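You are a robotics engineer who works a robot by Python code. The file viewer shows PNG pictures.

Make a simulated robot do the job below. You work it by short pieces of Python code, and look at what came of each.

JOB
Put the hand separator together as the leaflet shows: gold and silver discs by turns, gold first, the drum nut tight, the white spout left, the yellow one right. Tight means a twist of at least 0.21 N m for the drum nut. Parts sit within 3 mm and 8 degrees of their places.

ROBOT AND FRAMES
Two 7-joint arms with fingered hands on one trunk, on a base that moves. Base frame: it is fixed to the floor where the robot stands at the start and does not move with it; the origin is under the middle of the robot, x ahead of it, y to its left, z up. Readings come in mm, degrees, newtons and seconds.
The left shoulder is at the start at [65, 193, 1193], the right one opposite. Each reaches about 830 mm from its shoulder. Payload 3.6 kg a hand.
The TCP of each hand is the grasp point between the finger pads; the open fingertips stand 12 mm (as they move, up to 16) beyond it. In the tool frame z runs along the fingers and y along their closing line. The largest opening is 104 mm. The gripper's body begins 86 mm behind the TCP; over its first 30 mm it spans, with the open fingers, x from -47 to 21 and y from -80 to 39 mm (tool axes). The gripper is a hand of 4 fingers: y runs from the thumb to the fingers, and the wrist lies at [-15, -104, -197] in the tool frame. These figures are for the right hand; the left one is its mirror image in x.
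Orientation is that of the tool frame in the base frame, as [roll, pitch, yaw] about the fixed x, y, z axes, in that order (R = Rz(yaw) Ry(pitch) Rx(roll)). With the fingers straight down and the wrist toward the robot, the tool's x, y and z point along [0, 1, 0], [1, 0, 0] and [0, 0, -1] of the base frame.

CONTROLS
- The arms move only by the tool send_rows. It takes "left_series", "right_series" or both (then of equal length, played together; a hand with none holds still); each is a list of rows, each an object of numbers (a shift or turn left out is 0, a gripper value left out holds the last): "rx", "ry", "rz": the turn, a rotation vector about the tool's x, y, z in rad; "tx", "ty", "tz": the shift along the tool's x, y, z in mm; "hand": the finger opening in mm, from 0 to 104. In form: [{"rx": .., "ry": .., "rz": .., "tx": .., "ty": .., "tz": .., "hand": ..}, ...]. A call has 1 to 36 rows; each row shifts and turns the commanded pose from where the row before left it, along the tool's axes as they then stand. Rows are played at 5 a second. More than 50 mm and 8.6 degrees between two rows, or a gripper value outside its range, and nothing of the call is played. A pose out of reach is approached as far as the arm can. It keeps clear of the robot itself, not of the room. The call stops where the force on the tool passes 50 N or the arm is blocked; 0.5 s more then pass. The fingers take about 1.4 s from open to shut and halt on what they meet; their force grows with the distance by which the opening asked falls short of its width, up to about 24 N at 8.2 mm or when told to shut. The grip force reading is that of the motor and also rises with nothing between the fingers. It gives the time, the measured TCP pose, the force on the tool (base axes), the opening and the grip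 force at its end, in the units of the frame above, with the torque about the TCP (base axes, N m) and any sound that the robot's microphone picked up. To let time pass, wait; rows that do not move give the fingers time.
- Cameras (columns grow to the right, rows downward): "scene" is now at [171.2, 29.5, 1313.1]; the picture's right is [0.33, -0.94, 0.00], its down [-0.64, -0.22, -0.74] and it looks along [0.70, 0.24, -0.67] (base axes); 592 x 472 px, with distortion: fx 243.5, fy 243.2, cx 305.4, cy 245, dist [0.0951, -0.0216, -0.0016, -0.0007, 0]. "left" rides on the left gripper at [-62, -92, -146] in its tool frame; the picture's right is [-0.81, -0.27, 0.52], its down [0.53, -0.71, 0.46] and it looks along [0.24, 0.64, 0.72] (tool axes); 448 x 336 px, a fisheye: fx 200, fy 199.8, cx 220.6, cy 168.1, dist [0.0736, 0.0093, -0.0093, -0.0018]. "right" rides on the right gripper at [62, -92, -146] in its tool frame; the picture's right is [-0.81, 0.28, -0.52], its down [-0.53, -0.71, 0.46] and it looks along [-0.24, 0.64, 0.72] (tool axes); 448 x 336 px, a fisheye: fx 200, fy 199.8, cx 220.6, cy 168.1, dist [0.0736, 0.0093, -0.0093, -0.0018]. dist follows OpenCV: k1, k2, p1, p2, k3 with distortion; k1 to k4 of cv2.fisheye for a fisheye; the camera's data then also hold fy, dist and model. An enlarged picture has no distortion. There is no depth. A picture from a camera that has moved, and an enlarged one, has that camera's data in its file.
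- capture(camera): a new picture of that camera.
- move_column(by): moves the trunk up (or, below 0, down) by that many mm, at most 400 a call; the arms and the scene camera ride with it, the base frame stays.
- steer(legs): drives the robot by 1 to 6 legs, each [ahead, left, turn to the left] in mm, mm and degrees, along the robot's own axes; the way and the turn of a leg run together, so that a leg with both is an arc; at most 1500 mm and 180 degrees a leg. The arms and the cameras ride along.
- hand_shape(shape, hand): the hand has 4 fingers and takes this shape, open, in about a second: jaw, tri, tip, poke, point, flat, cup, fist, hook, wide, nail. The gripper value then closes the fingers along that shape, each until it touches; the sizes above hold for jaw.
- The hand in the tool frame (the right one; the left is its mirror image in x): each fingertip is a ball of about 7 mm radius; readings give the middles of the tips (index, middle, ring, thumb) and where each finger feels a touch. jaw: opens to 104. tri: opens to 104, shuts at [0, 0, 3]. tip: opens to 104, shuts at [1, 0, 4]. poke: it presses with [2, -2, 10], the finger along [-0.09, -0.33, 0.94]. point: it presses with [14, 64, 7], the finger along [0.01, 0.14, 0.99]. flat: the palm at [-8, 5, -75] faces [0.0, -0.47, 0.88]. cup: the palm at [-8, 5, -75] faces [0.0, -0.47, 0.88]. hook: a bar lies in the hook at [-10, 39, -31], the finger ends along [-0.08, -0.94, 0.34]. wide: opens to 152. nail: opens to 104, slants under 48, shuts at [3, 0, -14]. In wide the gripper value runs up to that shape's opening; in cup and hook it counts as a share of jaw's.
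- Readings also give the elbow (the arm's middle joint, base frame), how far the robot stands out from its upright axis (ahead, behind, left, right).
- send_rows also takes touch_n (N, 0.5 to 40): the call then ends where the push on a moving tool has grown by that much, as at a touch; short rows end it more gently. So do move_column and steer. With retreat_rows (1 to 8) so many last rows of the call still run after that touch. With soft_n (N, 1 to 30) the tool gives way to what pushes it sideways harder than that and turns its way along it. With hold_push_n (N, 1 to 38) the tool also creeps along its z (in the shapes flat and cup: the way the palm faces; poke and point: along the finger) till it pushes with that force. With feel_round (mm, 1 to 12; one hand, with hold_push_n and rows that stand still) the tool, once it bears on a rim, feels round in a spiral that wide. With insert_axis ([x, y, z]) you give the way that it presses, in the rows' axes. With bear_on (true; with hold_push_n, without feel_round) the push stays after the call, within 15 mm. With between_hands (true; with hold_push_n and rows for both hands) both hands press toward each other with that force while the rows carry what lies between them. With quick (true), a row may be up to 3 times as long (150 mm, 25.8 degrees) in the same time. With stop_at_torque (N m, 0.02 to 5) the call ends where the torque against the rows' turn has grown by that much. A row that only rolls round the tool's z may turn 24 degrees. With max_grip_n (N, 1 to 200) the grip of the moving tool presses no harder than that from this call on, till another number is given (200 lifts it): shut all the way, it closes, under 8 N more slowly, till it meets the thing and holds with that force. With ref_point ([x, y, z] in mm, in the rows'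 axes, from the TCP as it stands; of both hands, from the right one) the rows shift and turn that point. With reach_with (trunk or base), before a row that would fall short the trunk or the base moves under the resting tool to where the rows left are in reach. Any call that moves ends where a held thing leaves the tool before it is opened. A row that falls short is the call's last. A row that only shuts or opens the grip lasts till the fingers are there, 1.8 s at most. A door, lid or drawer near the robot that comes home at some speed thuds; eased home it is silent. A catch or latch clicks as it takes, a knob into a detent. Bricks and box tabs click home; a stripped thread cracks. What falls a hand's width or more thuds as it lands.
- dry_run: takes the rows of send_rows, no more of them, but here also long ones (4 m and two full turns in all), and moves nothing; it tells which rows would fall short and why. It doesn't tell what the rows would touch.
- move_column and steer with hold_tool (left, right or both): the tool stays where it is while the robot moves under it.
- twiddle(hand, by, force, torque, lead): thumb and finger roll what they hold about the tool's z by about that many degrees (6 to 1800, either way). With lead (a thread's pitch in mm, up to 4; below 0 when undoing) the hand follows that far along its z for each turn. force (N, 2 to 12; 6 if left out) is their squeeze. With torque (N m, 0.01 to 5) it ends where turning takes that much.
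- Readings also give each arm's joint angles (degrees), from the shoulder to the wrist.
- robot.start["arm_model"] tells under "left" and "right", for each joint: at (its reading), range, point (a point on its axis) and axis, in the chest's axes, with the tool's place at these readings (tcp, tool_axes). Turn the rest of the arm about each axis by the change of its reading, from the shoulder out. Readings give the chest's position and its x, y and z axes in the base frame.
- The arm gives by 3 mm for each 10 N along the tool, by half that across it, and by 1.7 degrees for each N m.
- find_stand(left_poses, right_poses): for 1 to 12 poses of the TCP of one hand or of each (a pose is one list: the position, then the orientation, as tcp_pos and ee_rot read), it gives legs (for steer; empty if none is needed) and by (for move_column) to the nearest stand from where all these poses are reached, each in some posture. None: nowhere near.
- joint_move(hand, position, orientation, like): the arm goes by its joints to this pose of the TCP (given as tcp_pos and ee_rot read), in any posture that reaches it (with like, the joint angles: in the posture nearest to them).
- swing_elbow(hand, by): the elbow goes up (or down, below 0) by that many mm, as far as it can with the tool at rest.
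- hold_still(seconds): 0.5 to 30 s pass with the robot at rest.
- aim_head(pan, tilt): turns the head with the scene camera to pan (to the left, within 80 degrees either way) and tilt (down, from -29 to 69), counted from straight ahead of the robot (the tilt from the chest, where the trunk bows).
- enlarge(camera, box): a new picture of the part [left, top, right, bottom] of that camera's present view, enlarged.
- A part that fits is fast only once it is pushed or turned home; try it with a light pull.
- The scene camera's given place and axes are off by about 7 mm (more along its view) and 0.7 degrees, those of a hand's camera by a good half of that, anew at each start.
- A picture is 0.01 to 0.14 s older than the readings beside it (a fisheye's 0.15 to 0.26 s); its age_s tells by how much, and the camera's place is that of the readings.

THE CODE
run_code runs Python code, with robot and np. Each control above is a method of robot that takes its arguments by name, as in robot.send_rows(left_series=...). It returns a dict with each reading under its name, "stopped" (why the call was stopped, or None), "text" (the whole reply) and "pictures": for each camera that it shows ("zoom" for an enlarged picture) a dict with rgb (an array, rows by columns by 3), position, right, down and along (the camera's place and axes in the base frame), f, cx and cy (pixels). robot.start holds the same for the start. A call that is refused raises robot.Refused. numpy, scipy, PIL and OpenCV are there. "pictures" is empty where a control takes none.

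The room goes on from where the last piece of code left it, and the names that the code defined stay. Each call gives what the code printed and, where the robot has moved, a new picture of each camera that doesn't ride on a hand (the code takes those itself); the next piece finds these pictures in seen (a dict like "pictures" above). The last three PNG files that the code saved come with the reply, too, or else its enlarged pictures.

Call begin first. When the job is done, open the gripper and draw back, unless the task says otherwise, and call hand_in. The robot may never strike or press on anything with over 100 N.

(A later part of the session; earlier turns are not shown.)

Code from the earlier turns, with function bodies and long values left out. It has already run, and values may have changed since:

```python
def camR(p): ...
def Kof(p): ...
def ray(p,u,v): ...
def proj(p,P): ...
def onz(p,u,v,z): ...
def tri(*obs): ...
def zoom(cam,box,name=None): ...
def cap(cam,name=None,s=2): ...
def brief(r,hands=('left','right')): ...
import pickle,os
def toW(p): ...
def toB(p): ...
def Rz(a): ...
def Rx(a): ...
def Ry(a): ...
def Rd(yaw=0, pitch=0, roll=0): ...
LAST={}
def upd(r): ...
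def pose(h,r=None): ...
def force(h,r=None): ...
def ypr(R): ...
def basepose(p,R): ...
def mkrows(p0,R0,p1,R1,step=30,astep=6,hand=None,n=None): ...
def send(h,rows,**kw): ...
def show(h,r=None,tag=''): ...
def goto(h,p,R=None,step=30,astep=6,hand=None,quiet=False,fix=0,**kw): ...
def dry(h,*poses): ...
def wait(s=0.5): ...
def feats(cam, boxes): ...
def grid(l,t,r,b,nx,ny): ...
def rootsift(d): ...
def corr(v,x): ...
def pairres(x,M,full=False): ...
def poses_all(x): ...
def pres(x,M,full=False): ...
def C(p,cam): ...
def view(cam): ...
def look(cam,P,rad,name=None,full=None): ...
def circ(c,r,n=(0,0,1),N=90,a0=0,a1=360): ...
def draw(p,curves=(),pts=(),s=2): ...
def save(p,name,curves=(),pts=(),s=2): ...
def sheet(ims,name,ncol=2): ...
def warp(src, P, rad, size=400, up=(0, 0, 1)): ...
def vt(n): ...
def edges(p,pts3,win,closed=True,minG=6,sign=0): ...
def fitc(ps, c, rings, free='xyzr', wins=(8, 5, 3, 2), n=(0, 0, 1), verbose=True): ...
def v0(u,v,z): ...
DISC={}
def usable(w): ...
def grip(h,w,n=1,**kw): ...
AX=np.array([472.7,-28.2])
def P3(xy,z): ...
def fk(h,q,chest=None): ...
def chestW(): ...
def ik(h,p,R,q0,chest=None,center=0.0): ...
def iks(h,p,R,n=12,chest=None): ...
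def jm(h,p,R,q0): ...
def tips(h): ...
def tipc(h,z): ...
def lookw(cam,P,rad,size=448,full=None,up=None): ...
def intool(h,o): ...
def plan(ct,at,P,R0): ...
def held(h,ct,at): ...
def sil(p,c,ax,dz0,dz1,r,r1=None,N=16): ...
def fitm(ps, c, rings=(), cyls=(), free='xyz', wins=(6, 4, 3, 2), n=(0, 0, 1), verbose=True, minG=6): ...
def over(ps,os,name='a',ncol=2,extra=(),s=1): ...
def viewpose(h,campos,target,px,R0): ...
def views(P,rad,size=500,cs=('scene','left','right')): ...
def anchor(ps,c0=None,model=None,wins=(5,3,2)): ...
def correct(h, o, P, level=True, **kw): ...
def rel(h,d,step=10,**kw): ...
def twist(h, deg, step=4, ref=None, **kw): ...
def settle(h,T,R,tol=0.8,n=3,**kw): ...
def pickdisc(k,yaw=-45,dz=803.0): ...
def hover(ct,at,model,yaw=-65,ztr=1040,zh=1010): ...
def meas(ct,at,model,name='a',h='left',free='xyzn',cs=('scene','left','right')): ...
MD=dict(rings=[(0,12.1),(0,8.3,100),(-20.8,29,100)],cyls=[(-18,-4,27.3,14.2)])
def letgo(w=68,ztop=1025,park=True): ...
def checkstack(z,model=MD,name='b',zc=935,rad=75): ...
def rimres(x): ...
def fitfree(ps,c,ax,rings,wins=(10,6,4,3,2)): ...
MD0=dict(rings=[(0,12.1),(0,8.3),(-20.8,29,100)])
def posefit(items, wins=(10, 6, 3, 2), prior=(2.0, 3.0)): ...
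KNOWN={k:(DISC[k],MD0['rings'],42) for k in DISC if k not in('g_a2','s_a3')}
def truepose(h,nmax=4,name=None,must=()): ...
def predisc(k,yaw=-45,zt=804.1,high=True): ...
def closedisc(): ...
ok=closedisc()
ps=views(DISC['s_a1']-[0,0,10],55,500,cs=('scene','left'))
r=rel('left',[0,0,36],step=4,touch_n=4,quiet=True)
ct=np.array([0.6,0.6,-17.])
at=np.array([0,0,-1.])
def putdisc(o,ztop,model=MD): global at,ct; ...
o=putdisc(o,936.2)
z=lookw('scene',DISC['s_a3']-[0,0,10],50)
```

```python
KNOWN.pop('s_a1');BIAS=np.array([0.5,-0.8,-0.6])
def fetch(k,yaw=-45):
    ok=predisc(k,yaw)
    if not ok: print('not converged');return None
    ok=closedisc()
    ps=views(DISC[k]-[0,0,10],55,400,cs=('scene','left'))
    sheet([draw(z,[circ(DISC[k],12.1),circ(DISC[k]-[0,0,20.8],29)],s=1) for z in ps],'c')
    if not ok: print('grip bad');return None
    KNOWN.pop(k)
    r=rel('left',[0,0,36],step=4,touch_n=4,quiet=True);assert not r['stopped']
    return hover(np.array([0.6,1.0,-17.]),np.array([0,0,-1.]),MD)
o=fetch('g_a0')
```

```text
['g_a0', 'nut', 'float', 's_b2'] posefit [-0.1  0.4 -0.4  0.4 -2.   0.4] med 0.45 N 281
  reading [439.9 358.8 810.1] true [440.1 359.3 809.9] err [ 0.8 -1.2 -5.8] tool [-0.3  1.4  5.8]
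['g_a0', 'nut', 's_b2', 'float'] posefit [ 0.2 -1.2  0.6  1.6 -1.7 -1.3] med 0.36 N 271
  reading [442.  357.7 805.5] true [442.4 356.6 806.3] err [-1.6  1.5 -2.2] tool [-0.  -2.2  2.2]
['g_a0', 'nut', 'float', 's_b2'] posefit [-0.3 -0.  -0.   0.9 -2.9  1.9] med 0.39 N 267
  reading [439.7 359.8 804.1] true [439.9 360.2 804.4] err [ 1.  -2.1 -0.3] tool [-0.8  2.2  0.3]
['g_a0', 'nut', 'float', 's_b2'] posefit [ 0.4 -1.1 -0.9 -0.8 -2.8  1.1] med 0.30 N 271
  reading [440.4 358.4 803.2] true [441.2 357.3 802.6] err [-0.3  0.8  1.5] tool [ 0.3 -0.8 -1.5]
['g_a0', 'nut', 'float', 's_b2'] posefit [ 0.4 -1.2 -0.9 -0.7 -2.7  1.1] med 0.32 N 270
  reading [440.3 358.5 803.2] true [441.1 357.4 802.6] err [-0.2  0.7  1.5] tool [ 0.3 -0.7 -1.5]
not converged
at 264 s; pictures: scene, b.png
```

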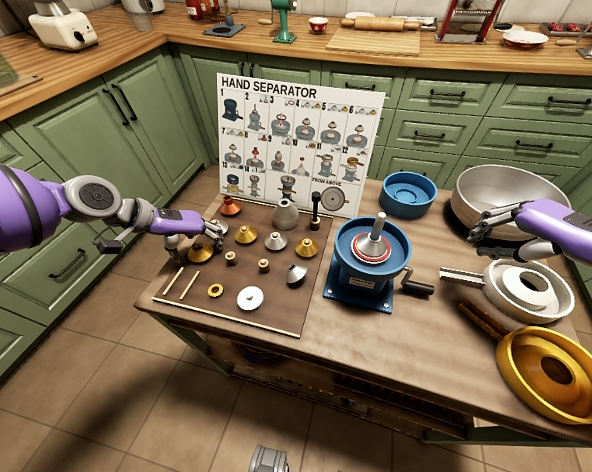

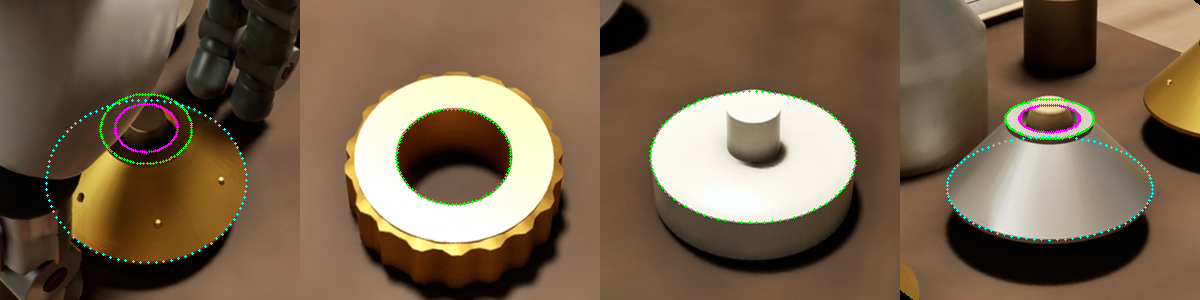

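```python
def refine(h,T,R,must=(),n=14,tol=(1.0,0.7,0.6),verbose=True):
    for i in range(n):
        wait(0.5);pt,Rt=truepose(h,name='b',must=must);e=T-pt;et=e@R
        print('     err tool',et)
        if np.all(np.abs(et)<=np.array(tol)): return True
        p,R0=pose(h);send(h,mkrows(p,R0,p+e*(0.9 if np.linalg.norm(e)>3 else 0.65),R0,step=3)+[{}])
    return False
def predisc(k,yaw=-45,zt=804.1,high=True):
    R=Rd(yaw);T=P3(DISC[k],zt)-R@[0.2,-0.6,0];Tr=T-BIAS
    if np.linalg.norm(pose('left')[0]-T)>10:
        t=dry('left',(P3(T,1000 if high else 900),R),(T,R))
        assert 'every row' in t,t
        r=goto('left',P3(Tr,1000 if high else 900),R,step=40,hand=72,quiet=True);assert not r['stopped']
        r=goto('left',P3(Tr,850),R,step=35,quiet=True);assert not r['stopped']
        settle('left',P3(Tr,850),R,1.5,1)
        r=goto('left',Tr+[0,0,2],R,step=6,touch_n=3,quiet=True);assert not r['stopped']
    return refine('left',T,R,must=(k,))
o=fetch('g_a0')
```

```text
['g_a0', 'nut', 'float', 's_b2'] posefit [ 1.  -1.2 -0.5  0.9 -3.3  2.3] med 0.34 N 276
     err tool [-0.1 -1.1  0.7]
['g_a0', 'nut', 'float', 's_b2'] posefit [ 1.  -1.1 -0.6  0.6 -3.8  2.2] med 0.39 N 271
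     err tool [-0.1 -1.2  0.7]
['g_a0', 'nut', 'float', 's_b2'] posefit [ 0.8 -0.4  0.1  0.6 -2.4  1.2] med 0.36 N 266
     err tool [0.3 1.  0.1]
['g_a0', 'nut', 'float', 's_b2'] posefit [ 0.8 -0.4  0.1  0.3 -2.5  1.3] med 0.38 N 267
     err tool [0.3 1.  0. ]
['g_a0', 'nut', 'float', 's_b2'] posefit [ 0.9 -0.9 -1.6  1.3 -1.1 -0. ] med 0.37 N 267
     err tool [-0.7  0.3 -1.7]
['g_a0', 'nut', 'float', 's_b2'] posefit [-0.6  0.6 -0.8  0.2 -0.9 -0.5] med 0.34 N 271
     err tool [ 0.9  2.  -0.4]
['g_a0', 'nut', 's_b2', 'float'] posefit [-1.2  0.1 -0.5 -0.3 -1.9  1.2] med 0.39 N 276
     err tool [-0.1  0.2  1.1]
['g_a0', 'nut', 'float', 's_b2'] posefit [ 0.6  0.  -1.  -0.1 -1.4  0.8] med 0.40 N 270
     err tool [ 0.4 -1.9 -2.4]
['g_a0', 'nut', 'float', 's_b2'] posefit [ 1.2 -1.3  0.6  0.4 -2.5  1.2] med 0.42 N 282
     err tool [-1.1 -0.9  4. ]
['g_a0', 'nut', 'float', 's_b2'] posefit [ 0.7 -1.6 -1.1  0.3 -1.3  0.9] med 0.39 N 266
     err tool [ 2.1  0.6 -1.9]
['g_a0', 'nut', 'float', 's_b2'] posefit [ 1.2 -0.3  1.   0.7 -2.3  1.2] med 0.37 N 270
     err tool [-2.1  2.2  0. ]
['g_a0', 'nut', 'float', 's_b2'] posefit [-0.1 -1.4  0.3 -0.4 -3.6  0.5] med 0.30 N 261
     err tool [ 1.1 -0.8  1.1]
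['g_a0', 'nut', 'float', 's_b2'] posefit [ 0.3 -0.8 -0.9  0.2 -1.1  0.5] med 0.33 N 273
     err tool [-0.4 -1.  -1.7]
['g_a0', 'nut', 'float', 's_b2'] posefit [-0.5 -1.6  0.8  1.5 -4.1 -1.9] med 0.34 N 269
     err tool [-0.   0.6  1.8]
not converged
at 279 s; pictures: scene, b.png
```

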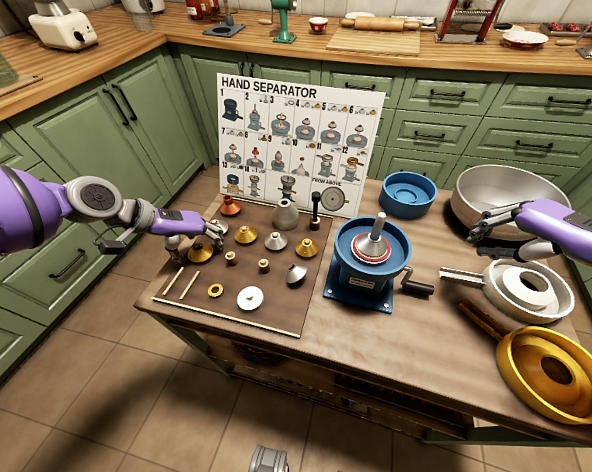

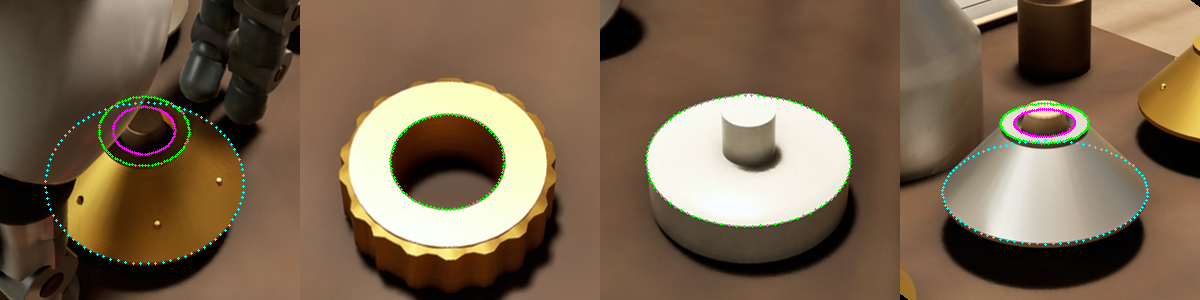

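```python
def refine(h,T,R,must=(),n=16,tol=(1.4,0.85,0.8),fn=None):
    cmd=np.zeros(3);B=[]
    for i in range(n):
        wait(0.5)
        if fn is None:
            import io,contextlib
            with contextlib.redirect_stdout(io.StringIO()): pt,Rt=truepose(h,name='b',must=must)
            e=T-pt
        else: e=fn()
        et=e@R;print('     err tool',et)
        if np.all(np.abs(et)<=np.array(tol)): return True
        B.append(e+cmd);new=np.mean(B[-6:],0);d=new-cmd;cmd=new
        p,R0=pose(h);up=np.array([0,0,2.0])
        send(h,mkrows(p,R0,p+d+up,R0,n=max(1,int(np.linalg.norm(d)/4)+1))+mkrows(p,R0,p-up,R0,n=1)+[{}])
    return False
o=fetch('g_a0')
```

```text
err tool [-0.  -0.8  0.7]
gap 47.1 gf 0.0 None [[-8.2, 31.2, 4.1], [9.0, 31.3, 4.0], [25.2, -6.4, -55.3], [0.1, -32.2, 2.3]]
grip bad
at 282 s; pictures: scene, b.png, c.png
```

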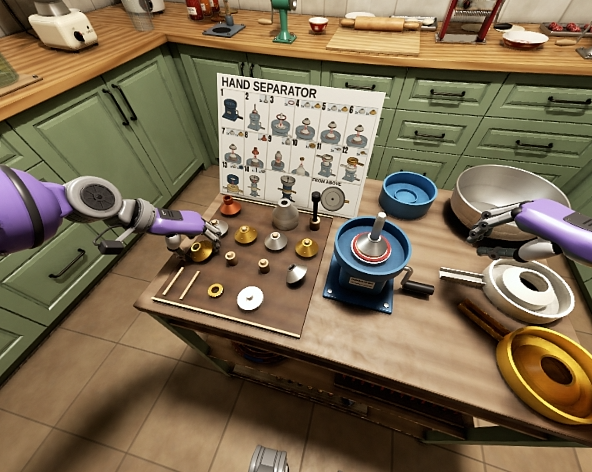

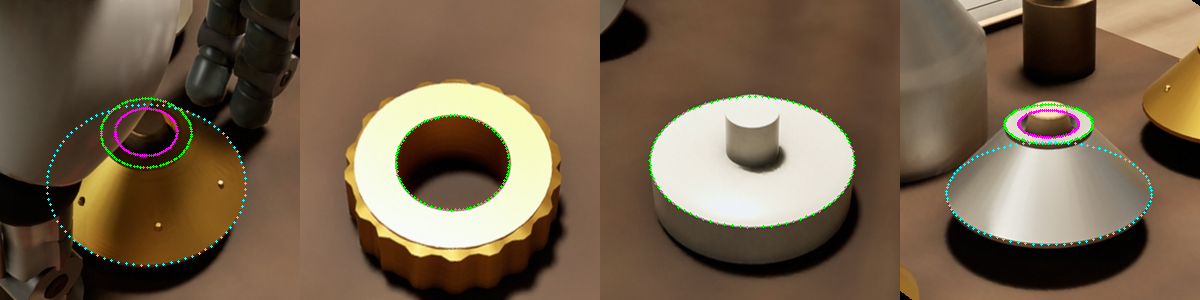

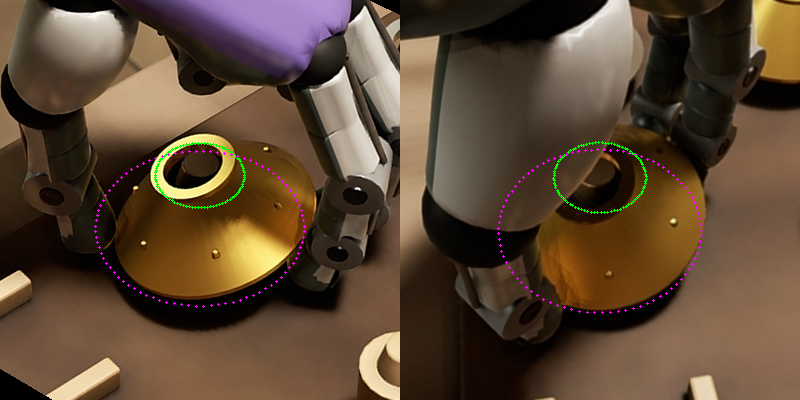

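```python
r=send('left',[{'hand':float(w)} for w in (52,56,60,64,68,72)]+[{}]*4);wait(1)
k='g_a0'
ps=views(DISC[k]-[0,0,10],55,400,cs=('scene','left'))
o=fitm(ps[0],DISC[k],free='xyn',wins=(8,6,4,3,2),**MD0)
sheet([draw(z,[circ(DISC[k],12.1),circ(DISC[k]-[0,0,20.8],29)],s=1) for z in ps],'c')
T_=[]
for w in (64,60,57,64,60,57):
    r=grip('left',w+8,1) if 0 else None
print(LAST['left_fingertips'])
```

```text
c [441.  359.1 821.2] tilt [-0.2 -0.2] med 0.28 N 104
[[-9.3, 42.5, 4.9], [7.8, 42.2, 3.9], [25.2, -6.4, -55.3], [0.3, -42.6, 3.1]]
at 286 s; pictures: scene, c.png
```

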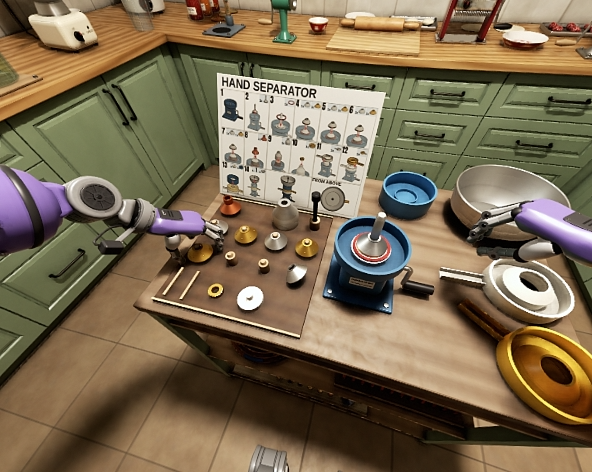

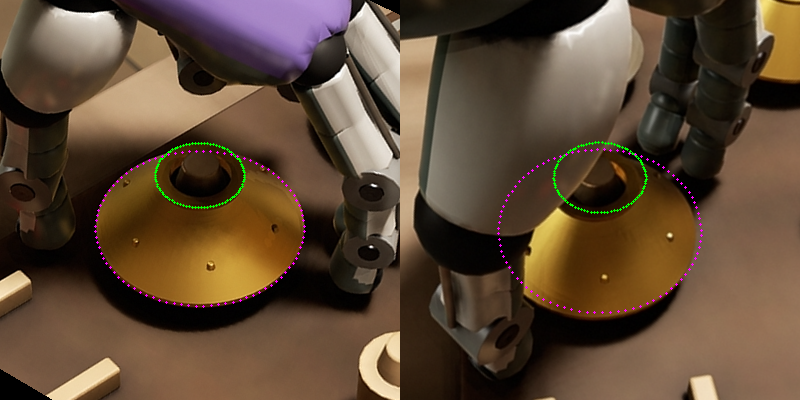

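```python
def predisc(k,yaw=-45,zt=803.9,high=True):
    R=Rd(yaw,1.3);T=P3(DISC[k],zt)-Rd(yaw)@[0.2,0.3,0];Tr=T-BIAS
    if np.linalg.norm(pose('left')[0]-T)>10:
        t=dry('left',(P3(T,1000 if high else 900),R),(T,R))
        assert 'every row' in t,t
        r=goto('left',P3(Tr,1000 if high else 900),R,step=40,hand=72,quiet=True);assert not r['stopped']
        r=goto('left',P3(Tr,850),R,step=35,quiet=True);assert not r['stopped']
        r=goto('left',Tr+[0,0,2],R,step=6,touch_n=3,quiet=True);assert not r['stopped']
    else: goto('left',Tr+[0,0,1],R,quiet=True)
    ok=refine('left',T,R,must=(k,));print('ypr',ypr(pose('left')[1]));return ok
o=fetch('g_a0')
```

```text
err tool [ 1.6  0.2 -0.9]
     err tool [-0.9 -0.8  2.9]
     err tool [-1.  -0.6  2.1]
     err tool [ 0.5 -0.9  0.5]
     err tool [ 0.2 -0.7 -1.4]
     err tool [ 0.1 -0.4 -0.9]
     err tool [-0.3  0.1  0.3]
ypr [-45.2   1.3  -0.1]
gap 51.8 gf 5.4 [[-7.9, 28.4, 3.9], [8.3, 27.6, 3.7], None, [0.7, -28.5, 2.9]] [[-9.0, 33.0, 5.1], [8.5, 33.4, 4.0], [25.1, -7.0, -63.4], [-0.1, -33.6, 3.6]]
anchor [([0.3, 0.1, 0.2], 152), ([-1.1, 0.4, -0.7], 146), ([-0.9, 0.5, 0.1], 170)]
c [ 471.6  -27.8 1010.7] tilt [0.6 0.1] med 0.35 N 296
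  predicted [ 472.   -28.  1012.2]
at 306 s; pictures: scene, b.png, c.png, a.png
```

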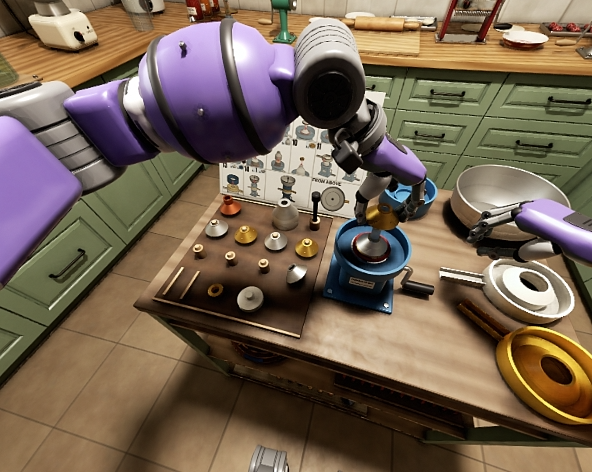

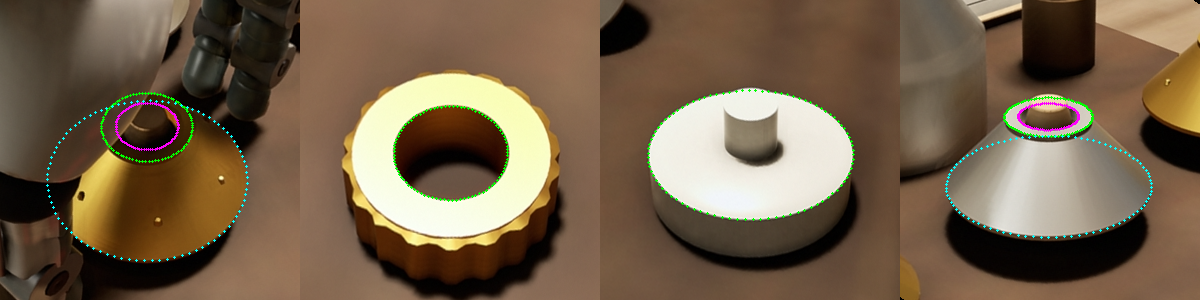

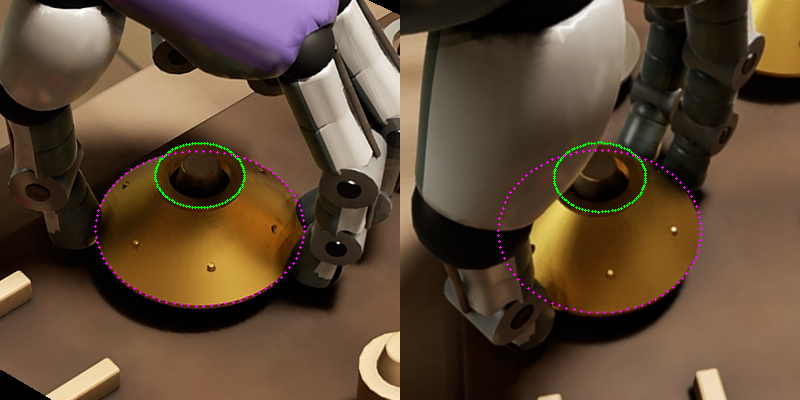

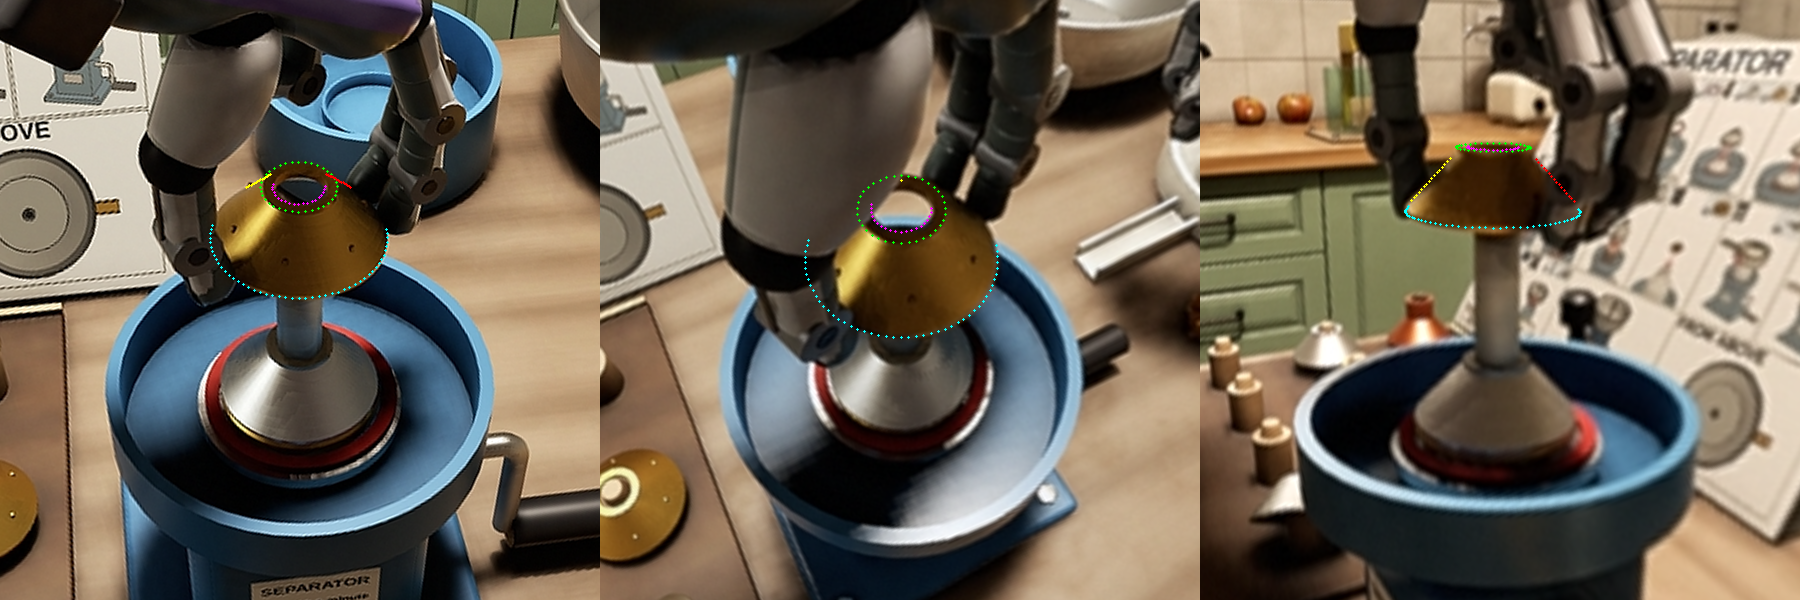

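```python
o=putdisc(o,940.0);os.rename('b.png','d.png')
assert abs(o['c'][2]-940)<1.2
o=fetch('s_b0')
for f in('b.png','c.png'):
    if o is not None and os.path.exists(f): os.remove(f)
```

```text
release at [472.  -27.5 944. ] [-0.   0.6  0. ]
anchor [([0.2, -0.1, 0.2], 178), ([-0.3, 0.1, -0.1], 175)]
c [472.6 -28.3 940.2] tilt [-0.1 -0.4] med 0.29 N 222
     err tool [ 0.8 -0.   1.5]
     err tool [-0.7  1.5  0.7]
     err tool [ 0.3 -0.4  0.4]
ypr [-44.6   1.1   0.1]
gap 51.5 gf 5.2 [[-7.6, 27.2, 3.8], [8.8, 28.1, 4.6], None, [1.1, -28.7, 3.1]] [[-9.0, 33.2, 4.2], [7.4, 33.7, 4.5], [25.8, -6.3, -62.6], [-0.1, -33.8, 2.6]]
anchor [([0.3, 0.1, 0.2], 153), ([0.1, 1.4, -0.4], 143), ([-0.8, 0.5, 0.1], 170)]
c [ 473.   -28.8 1009.4] tilt [-1.1 -1.5] med 0.36 N 303
  predicted [ 473.   -28.3 1009.6]
at 337 s; pictures: scene, d.png, a.png
```

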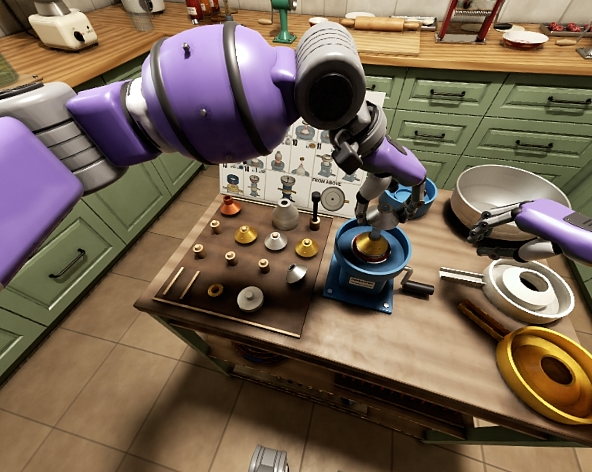

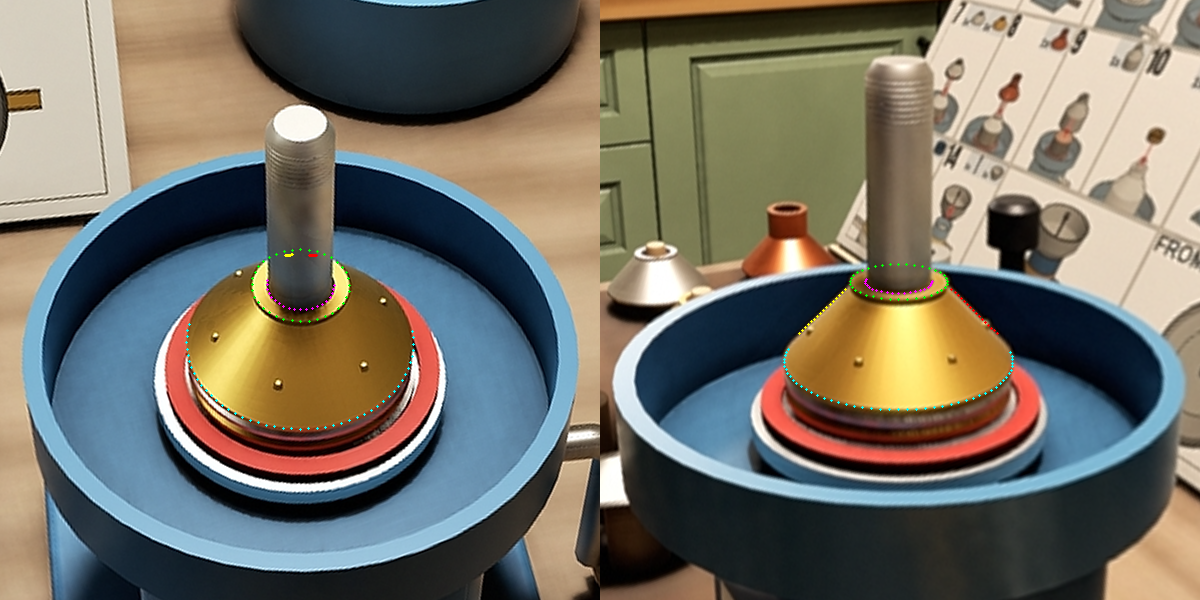

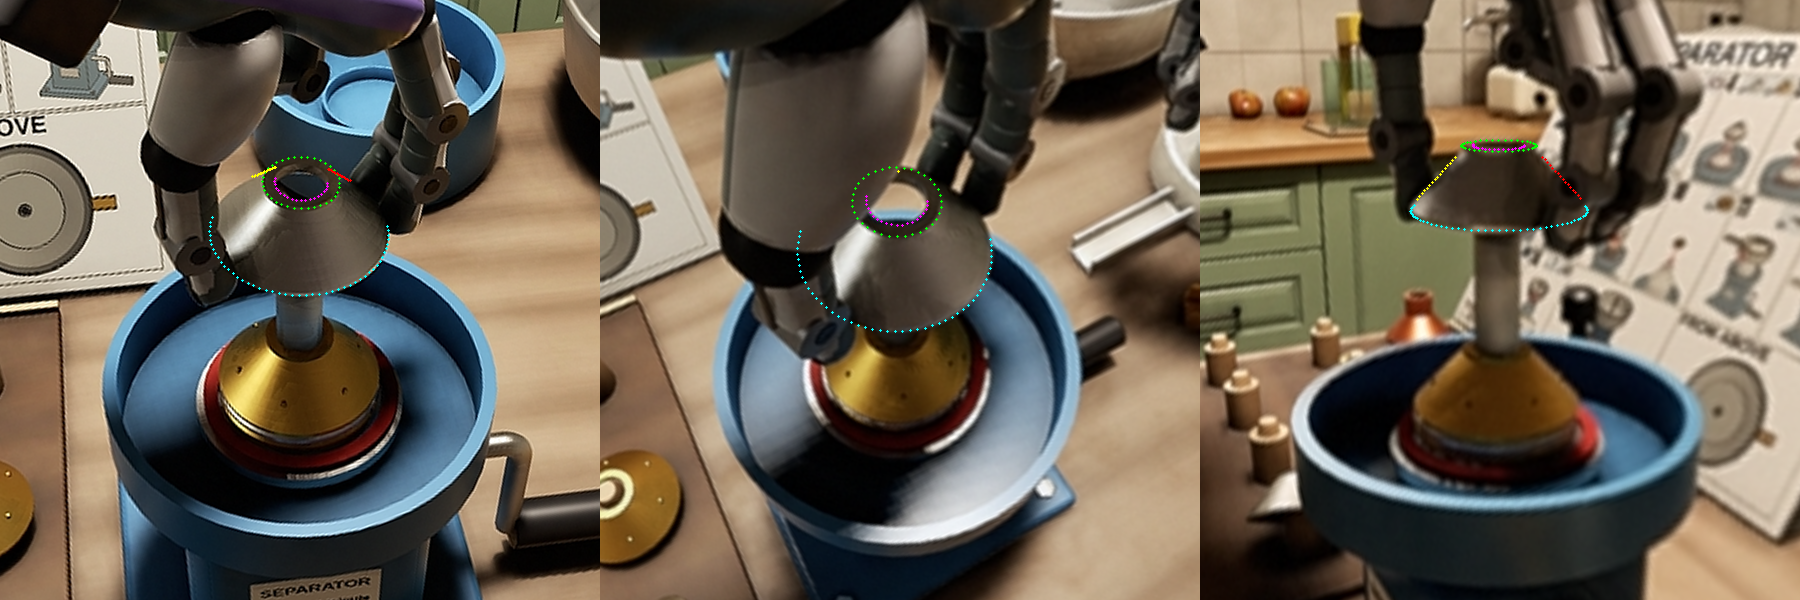

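```python
def cycle(o,z,k,yaw=-45):
    o=putdisc(o,z);os.rename('b.png','d.png')
    assert abs(o['c'][2]-z)<1.3
    o=fetch(k,yaw)
    for f in('b.png','c.png'):
        if o is not None and os.path.exists(f): os.remove(f)
    return o
o=cycle(o,943.9,'g_b1')
```

```text
release at [472.2 -27.3 945.2] [ 0.3 -0.6 -0.4]
anchor [([0.2, -0.2, 0.2], 179), ([-0.1, 0.0, -0.1], 172)]
c [472.8 -28.4 943.9] tilt [ 0.8 -0.4] med 0.26 N 218
     err tool [ 0.1 -1.4  2.8]
     err tool [0.4 0.5 1.3]
     err tool [ 0.  -0.4  0.9]
     err tool [ 0.  -0.4  0.8]
ypr [-45.    1.3   0.1]
gap 43.1 gf 0.9 [None, [7.9, 23.3, 2.5], None, [0.6, -30.1, -17.9]] [[-9.2, 26.4, 4.6], [9.8, 28.6, 4.5], [25.1, -7.0, -58.4], [-0.4, -30.0, 2.7]]
grip bad
at 360 s; pictures: scene, d.png, b.png, c.png
```

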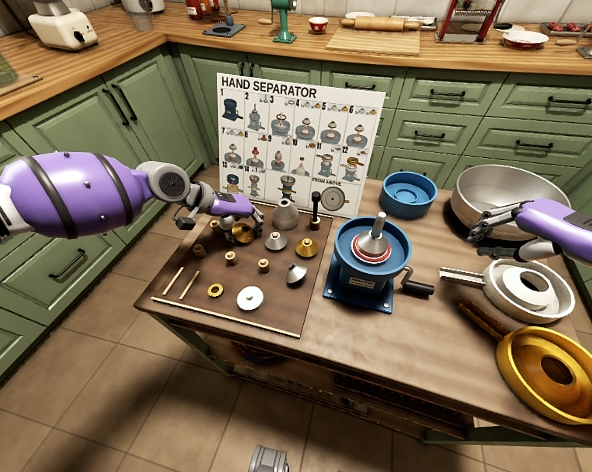

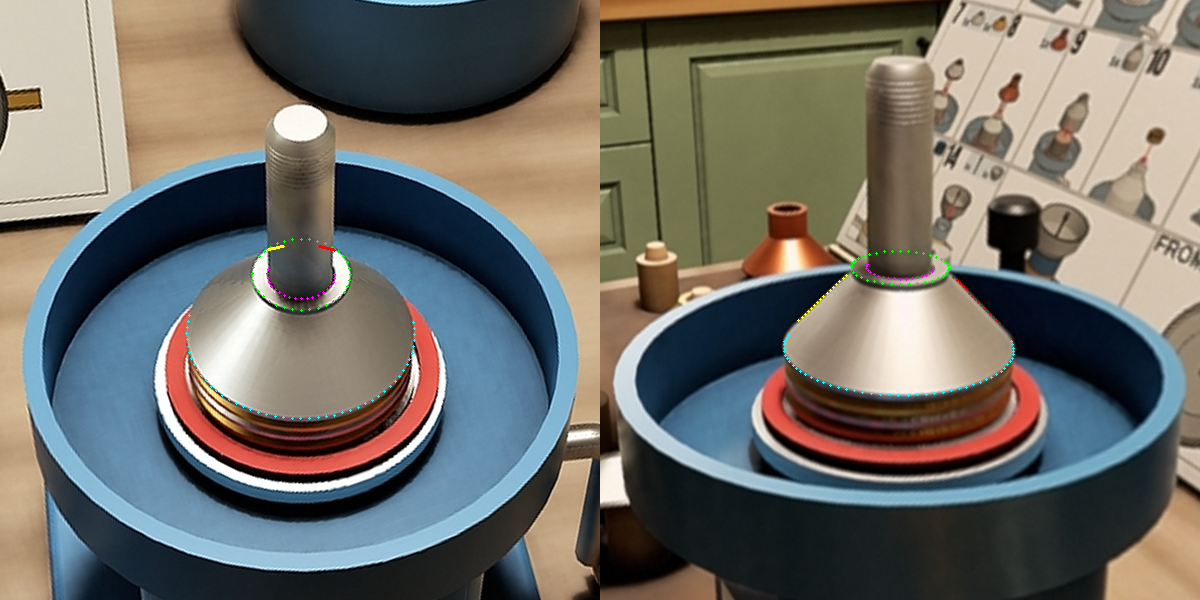

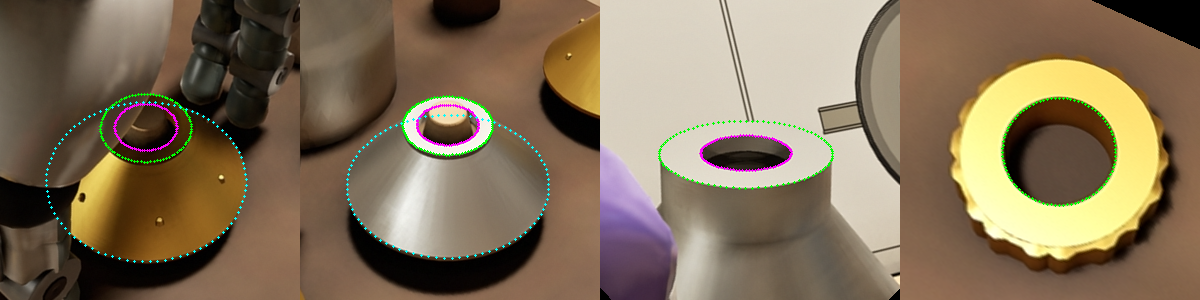

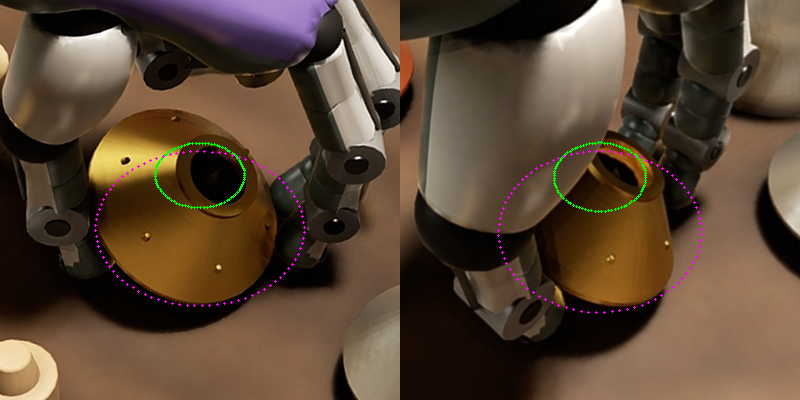

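```python
def reopen(k):
    r=send('left',[{'hand':float(w)} for w in (52,56,60,64,68,72)]+[{}]*4);wait(1.5)
    ps=views(DISC[k]-[0,0,10],55,400,cs=('scene','left'))
    o=fitm(ps[0],DISC[k],free='xyn',wins=(8,6,4,3,2),**MD0)
    sheet([draw(z,[circ(DISC[k],12.1),circ(DISC[k]-[0,0,20.8],29)],s=1) for z in ps],'c');return o
o=reopen('g_b1');print(DISC['g_b1'])
```

```text
c [523.4 274.  821.3] tilt [ 6.3 -0.3] med 0.34 N 49
[521.3 275.4 821.3]
at 365 s; pictures: scene, c.png
```

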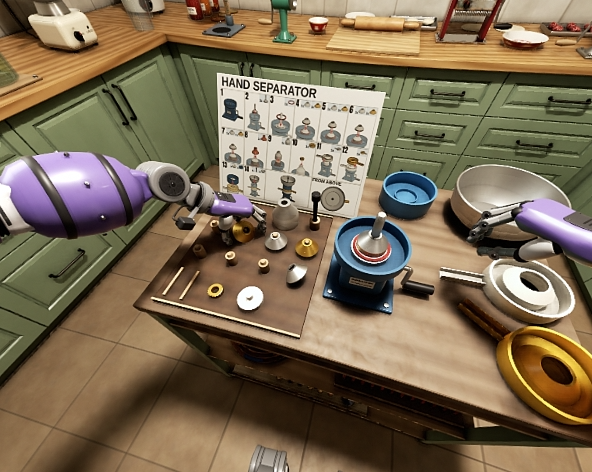

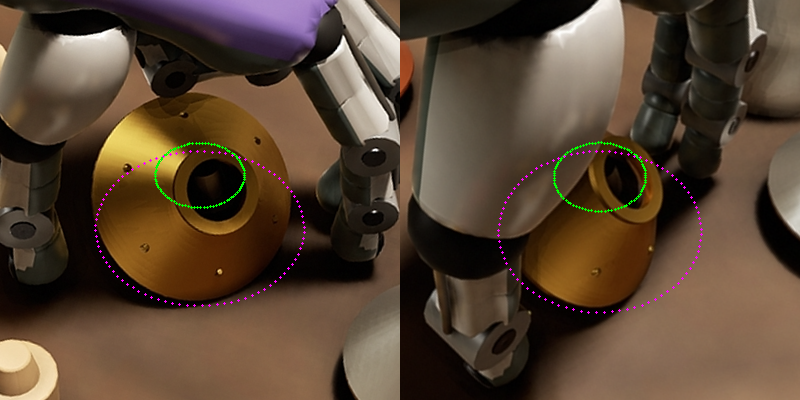

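```python
grip('left',84,1)
rel('left',[0,0,80],step=6,touch_n=3,quiet=True)
KNOWN.pop('g_b1')
goto('left',[520,300,900],Rd(-45),quiet=True)
upd(robot.hand_shape(shape='poke',hand='left'));wait(1.5);print(LAST['left_fingertips'])
def leftfix():
    f=view('left');p,R=pose('left');pt,Rt=truepose('left');dR=Rt@R.T
    def app(q):
        q=dict(q);q['position']=pt+dR@(q['position']-p);q['right'],q['down'],q['along']=(dR@camR(q)).T;return q
    return app
app=leftfix()
pa=[lookw('scene',DISC['g_b1']-[0,0,8],45,500),app(lookw('left',DISC['g_b1']-[0,0,8],45,500))]
pb=[lookw('scene',DISC['s_a3']-[0,0,8],45,500),app(lookw('left',DISC['s_a3']-[0,0,8],45,500))]
sheet([draw(z,[circ(P3(DISC['g_b1'],825.4),5)],s=1) for z in pa]+[draw(z,[circ(P3(DISC['s_a3'],825.4),5)],s=1) for z in pb],'a')
os.remove('b.png') if os.path.exists('b.png') else 0
```

```text
[[-1.6, -0.1, 3.5], [9.4, -4.3, -47.5], [25.5, -7.5, -54.8], [-6.1, -3.2, -40.6]]
['s_b2', 'hood', 'nut', 'g_b3'] posefit [ 0.5 -1.4 -1.2 -0.5 -0.8  0.9] med 0.27 N 362
at 373 s; pictures: scene, a.png
```

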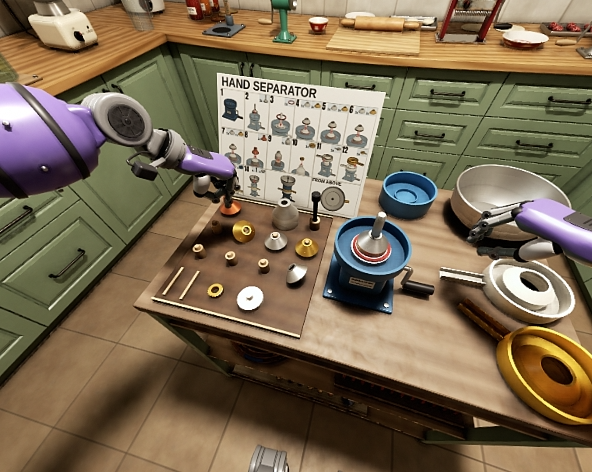

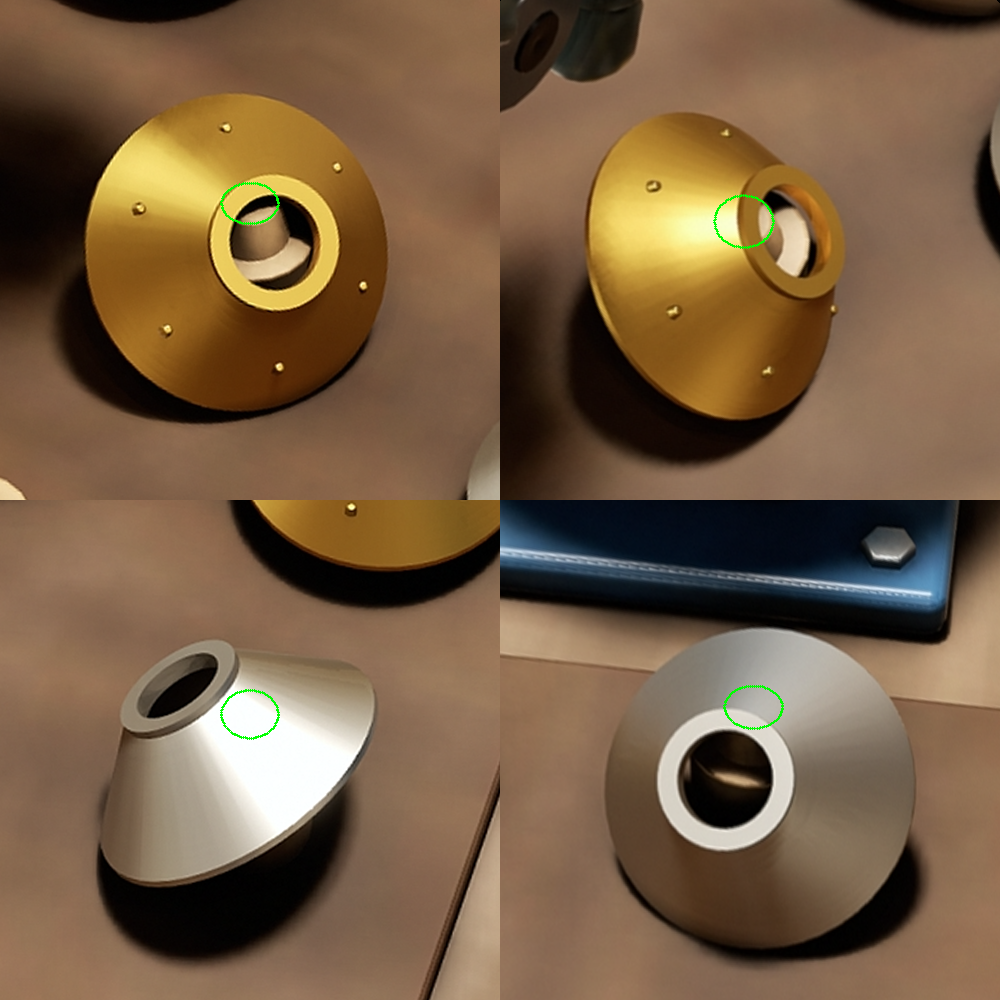

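```python
def tilted(ps,tp,rc,k):
    top,res=tri(*[(p,u,v) for p,(u,v) in zip(ps,tp)]);rim,res2=tri(*[(p,u,v) for p,(u,v) in zip(ps,rc)]);print(top,res,rim,res2,np.linalg.norm(top-rim))
    o=fitm(ps,top,rings=[(0,12.1),(0,8.3),(-20.3,29)],n=top-rim,free='xyzn',wins=(10,6,4,3,2));ax=o['ax']
    print(k,'top rel peg',o['c']-P3(DISC[k],0),'tilt',np.degrees(np.arccos(ax[2])),'az',np.degrees(np.arctan2(ax[1],ax[0])));return o
oa=tilted(pa,[(274,241),(294,231)],[(236,252),(212,266)],'g_b1')
ob=tilted(pb,[(178,186),(226,279)],[(238,268),(260,288)],'s_a3')
sheet([draw(p,oa['cv'][i],s=1) for i,p in enumerate(pa)]+[draw(p,ob['cv'][i],s=1) for i,p in enumerate(pb)],'a')
```

```text
[517.4 267.6 823.6] [0.1 0.1] [524.1 280.6 806.7] [0.2 0.2] 22.287003099127386
c [517.5 267.4 823.4] tilt [-17.  -34.2] med 0.26 N 282
g_b1 top rel peg [ -3.8  -8.  823.4] tilt 41.78671526174098 az -116.48513491745067
[439.7 127.3 822.8] [0.3 0.3] [435.7 115.  806.7] [0.6 0.6] 20.689568860366816
c [439.9 127.5 822.9] tilt [10.9 33.9] med 0.26 N 263
s_a3 top rel peg [  3.1  14.7 822.9] tilt 38.451182558219685 az 72.25034279800778
at 373 s; pictures: a.png
```

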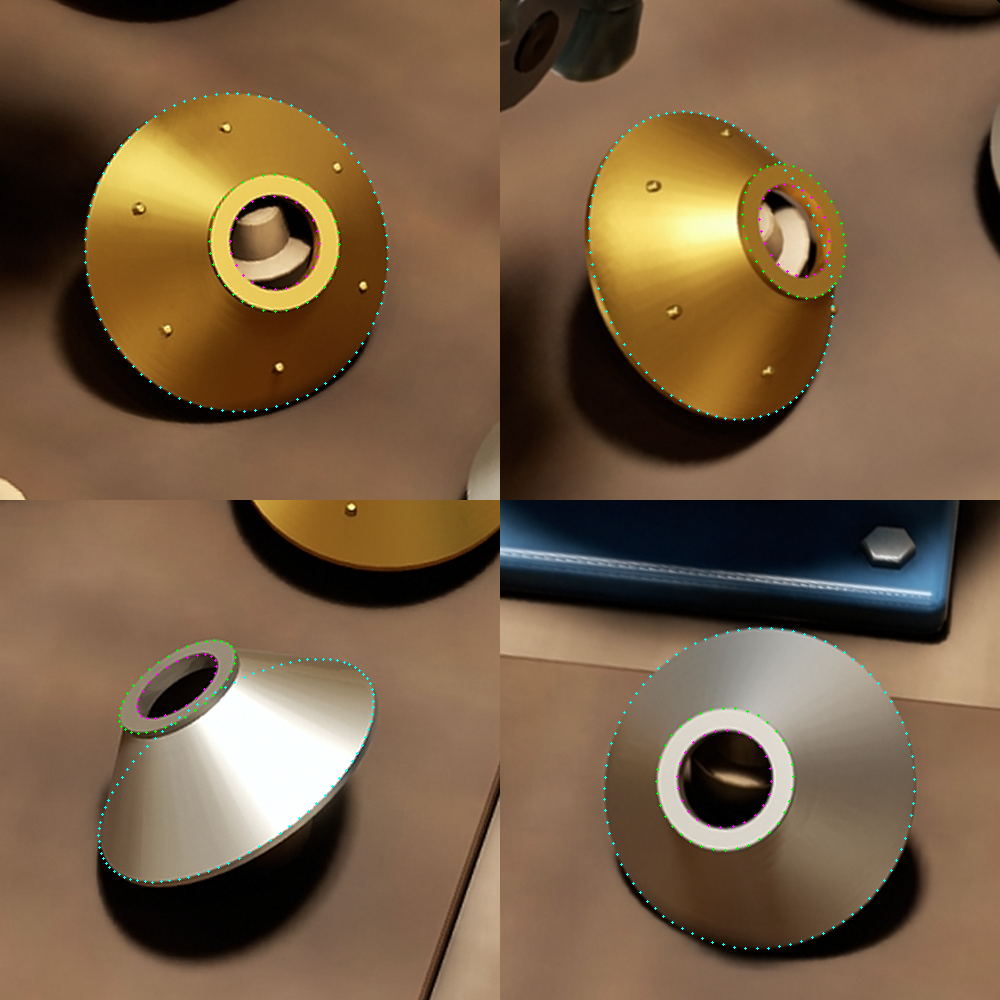

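```python
import io,contextlib
def stroke_start(k,az,yaw,u0,zc=833.3):
    R=Rd(yaw);u=np.array([np.cos(np.radians(az)),np.sin(np.radians(az)),0]);ball=np.array([-1.6,-0.5,3.5])
    T=P3(DISC[k],zc)+u*u0-R@ball
    p,_=pose('left');goto('left',P3(T-BIAS,900),R,quiet=True);r=goto('left',T-BIAS+[0,0,2],R,step=6,touch_n=2,quiet=True);assert not r['stopped']
    ok=refine('left',T,R,tol=(1.2,1.2,0.8));os.remove('b.png');return u,ok
def snap(k,cs=('scene','left'),size=350):
    return [draw(z,[circ(DISC[k],12.1,N=30),circ(DISC[k]-[0,0,20.8],29,N=40)],s=1) for z in views(DISC[k]-[0,0,3],50,size,cs=cs)]
u,ok=stroke_start('g_b1',-116.5,-60,19);ims=snap('g_b1')
if ok:
    for d in(12,5):
        rel('left',-u*d,step=1.2,touch_n=2.5);ims+=snap('g_b1')
sheet(ims,'a',2)
```

```text
err tool [ 1.3 -0.8  1.7]
     err tool [0.6 0.1 1.1]
     err tool [-0.5  1.8 -0.3]
     err tool [-0.3  1.7 -0.3]
     err tool [-1.   0.5  0.6]
[left] t=384.7 p=[520.  270.8 837.5] ypr=[-59.8   0.2  -0.1] F=[ 0.1 -0.8  1.1] T=[0.01, 0.03, 0.02] gap=0.1 gf=0.0 stop=None
    > left joints allow a turn about the tool's z of: [130.0, -200.0]
[left] t=386.0 p=[523.2 274.1 837.3] ypr=[-59.8   0.2  -0.1] F=[-0.5  0.1  0. ] T=[0.03, 0.01, -0.03] gap=0.1 gf=0.1 stop=None
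    > left joints allow a turn about the tool's z of: [130.0, -200.0]
at 386 s; pictures: scene, a.png
```

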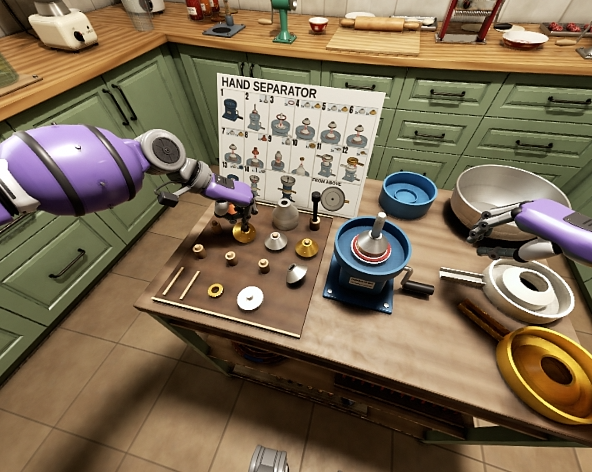

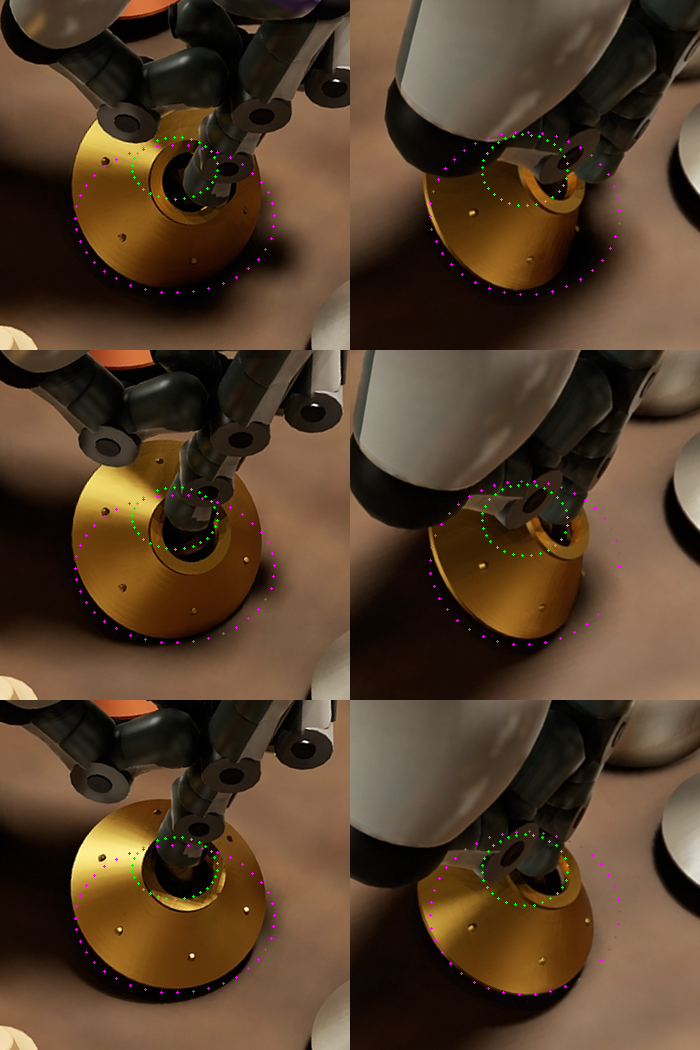

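```python
ims=[]
for d in(3.5,3.5):
    rel('left',-u*d,step=1.0,touch_n=2.5);wait(0.5);ims+=snap('g_b1')
sheet(ims,'a',2)
```

```text
[left] t=387.1 p=[525.1 278.1 836.7] ypr=[-59.8   0.2  -0.1] F=[ 0.2 -0.8  0. ] T=[0.01, 0.04, 0.0] gap=0.1 gf=0.1 stop=None
    > left joints allow a turn about the tool's z of: [130.0, -200.0]
[left] t=388.7 p=[525.7 280.3 837.2] ypr=[-59.8   0.2  -0.1] F=[-0.2 -0.4  0.7] T=[0.02, -0.01, 0.01] gap=0.1 gf=0.0 stop=None
    > left joints allow a turn about the tool's z of: [120.0, -200.0]
at 389 s; pictures: scene, a.png
```

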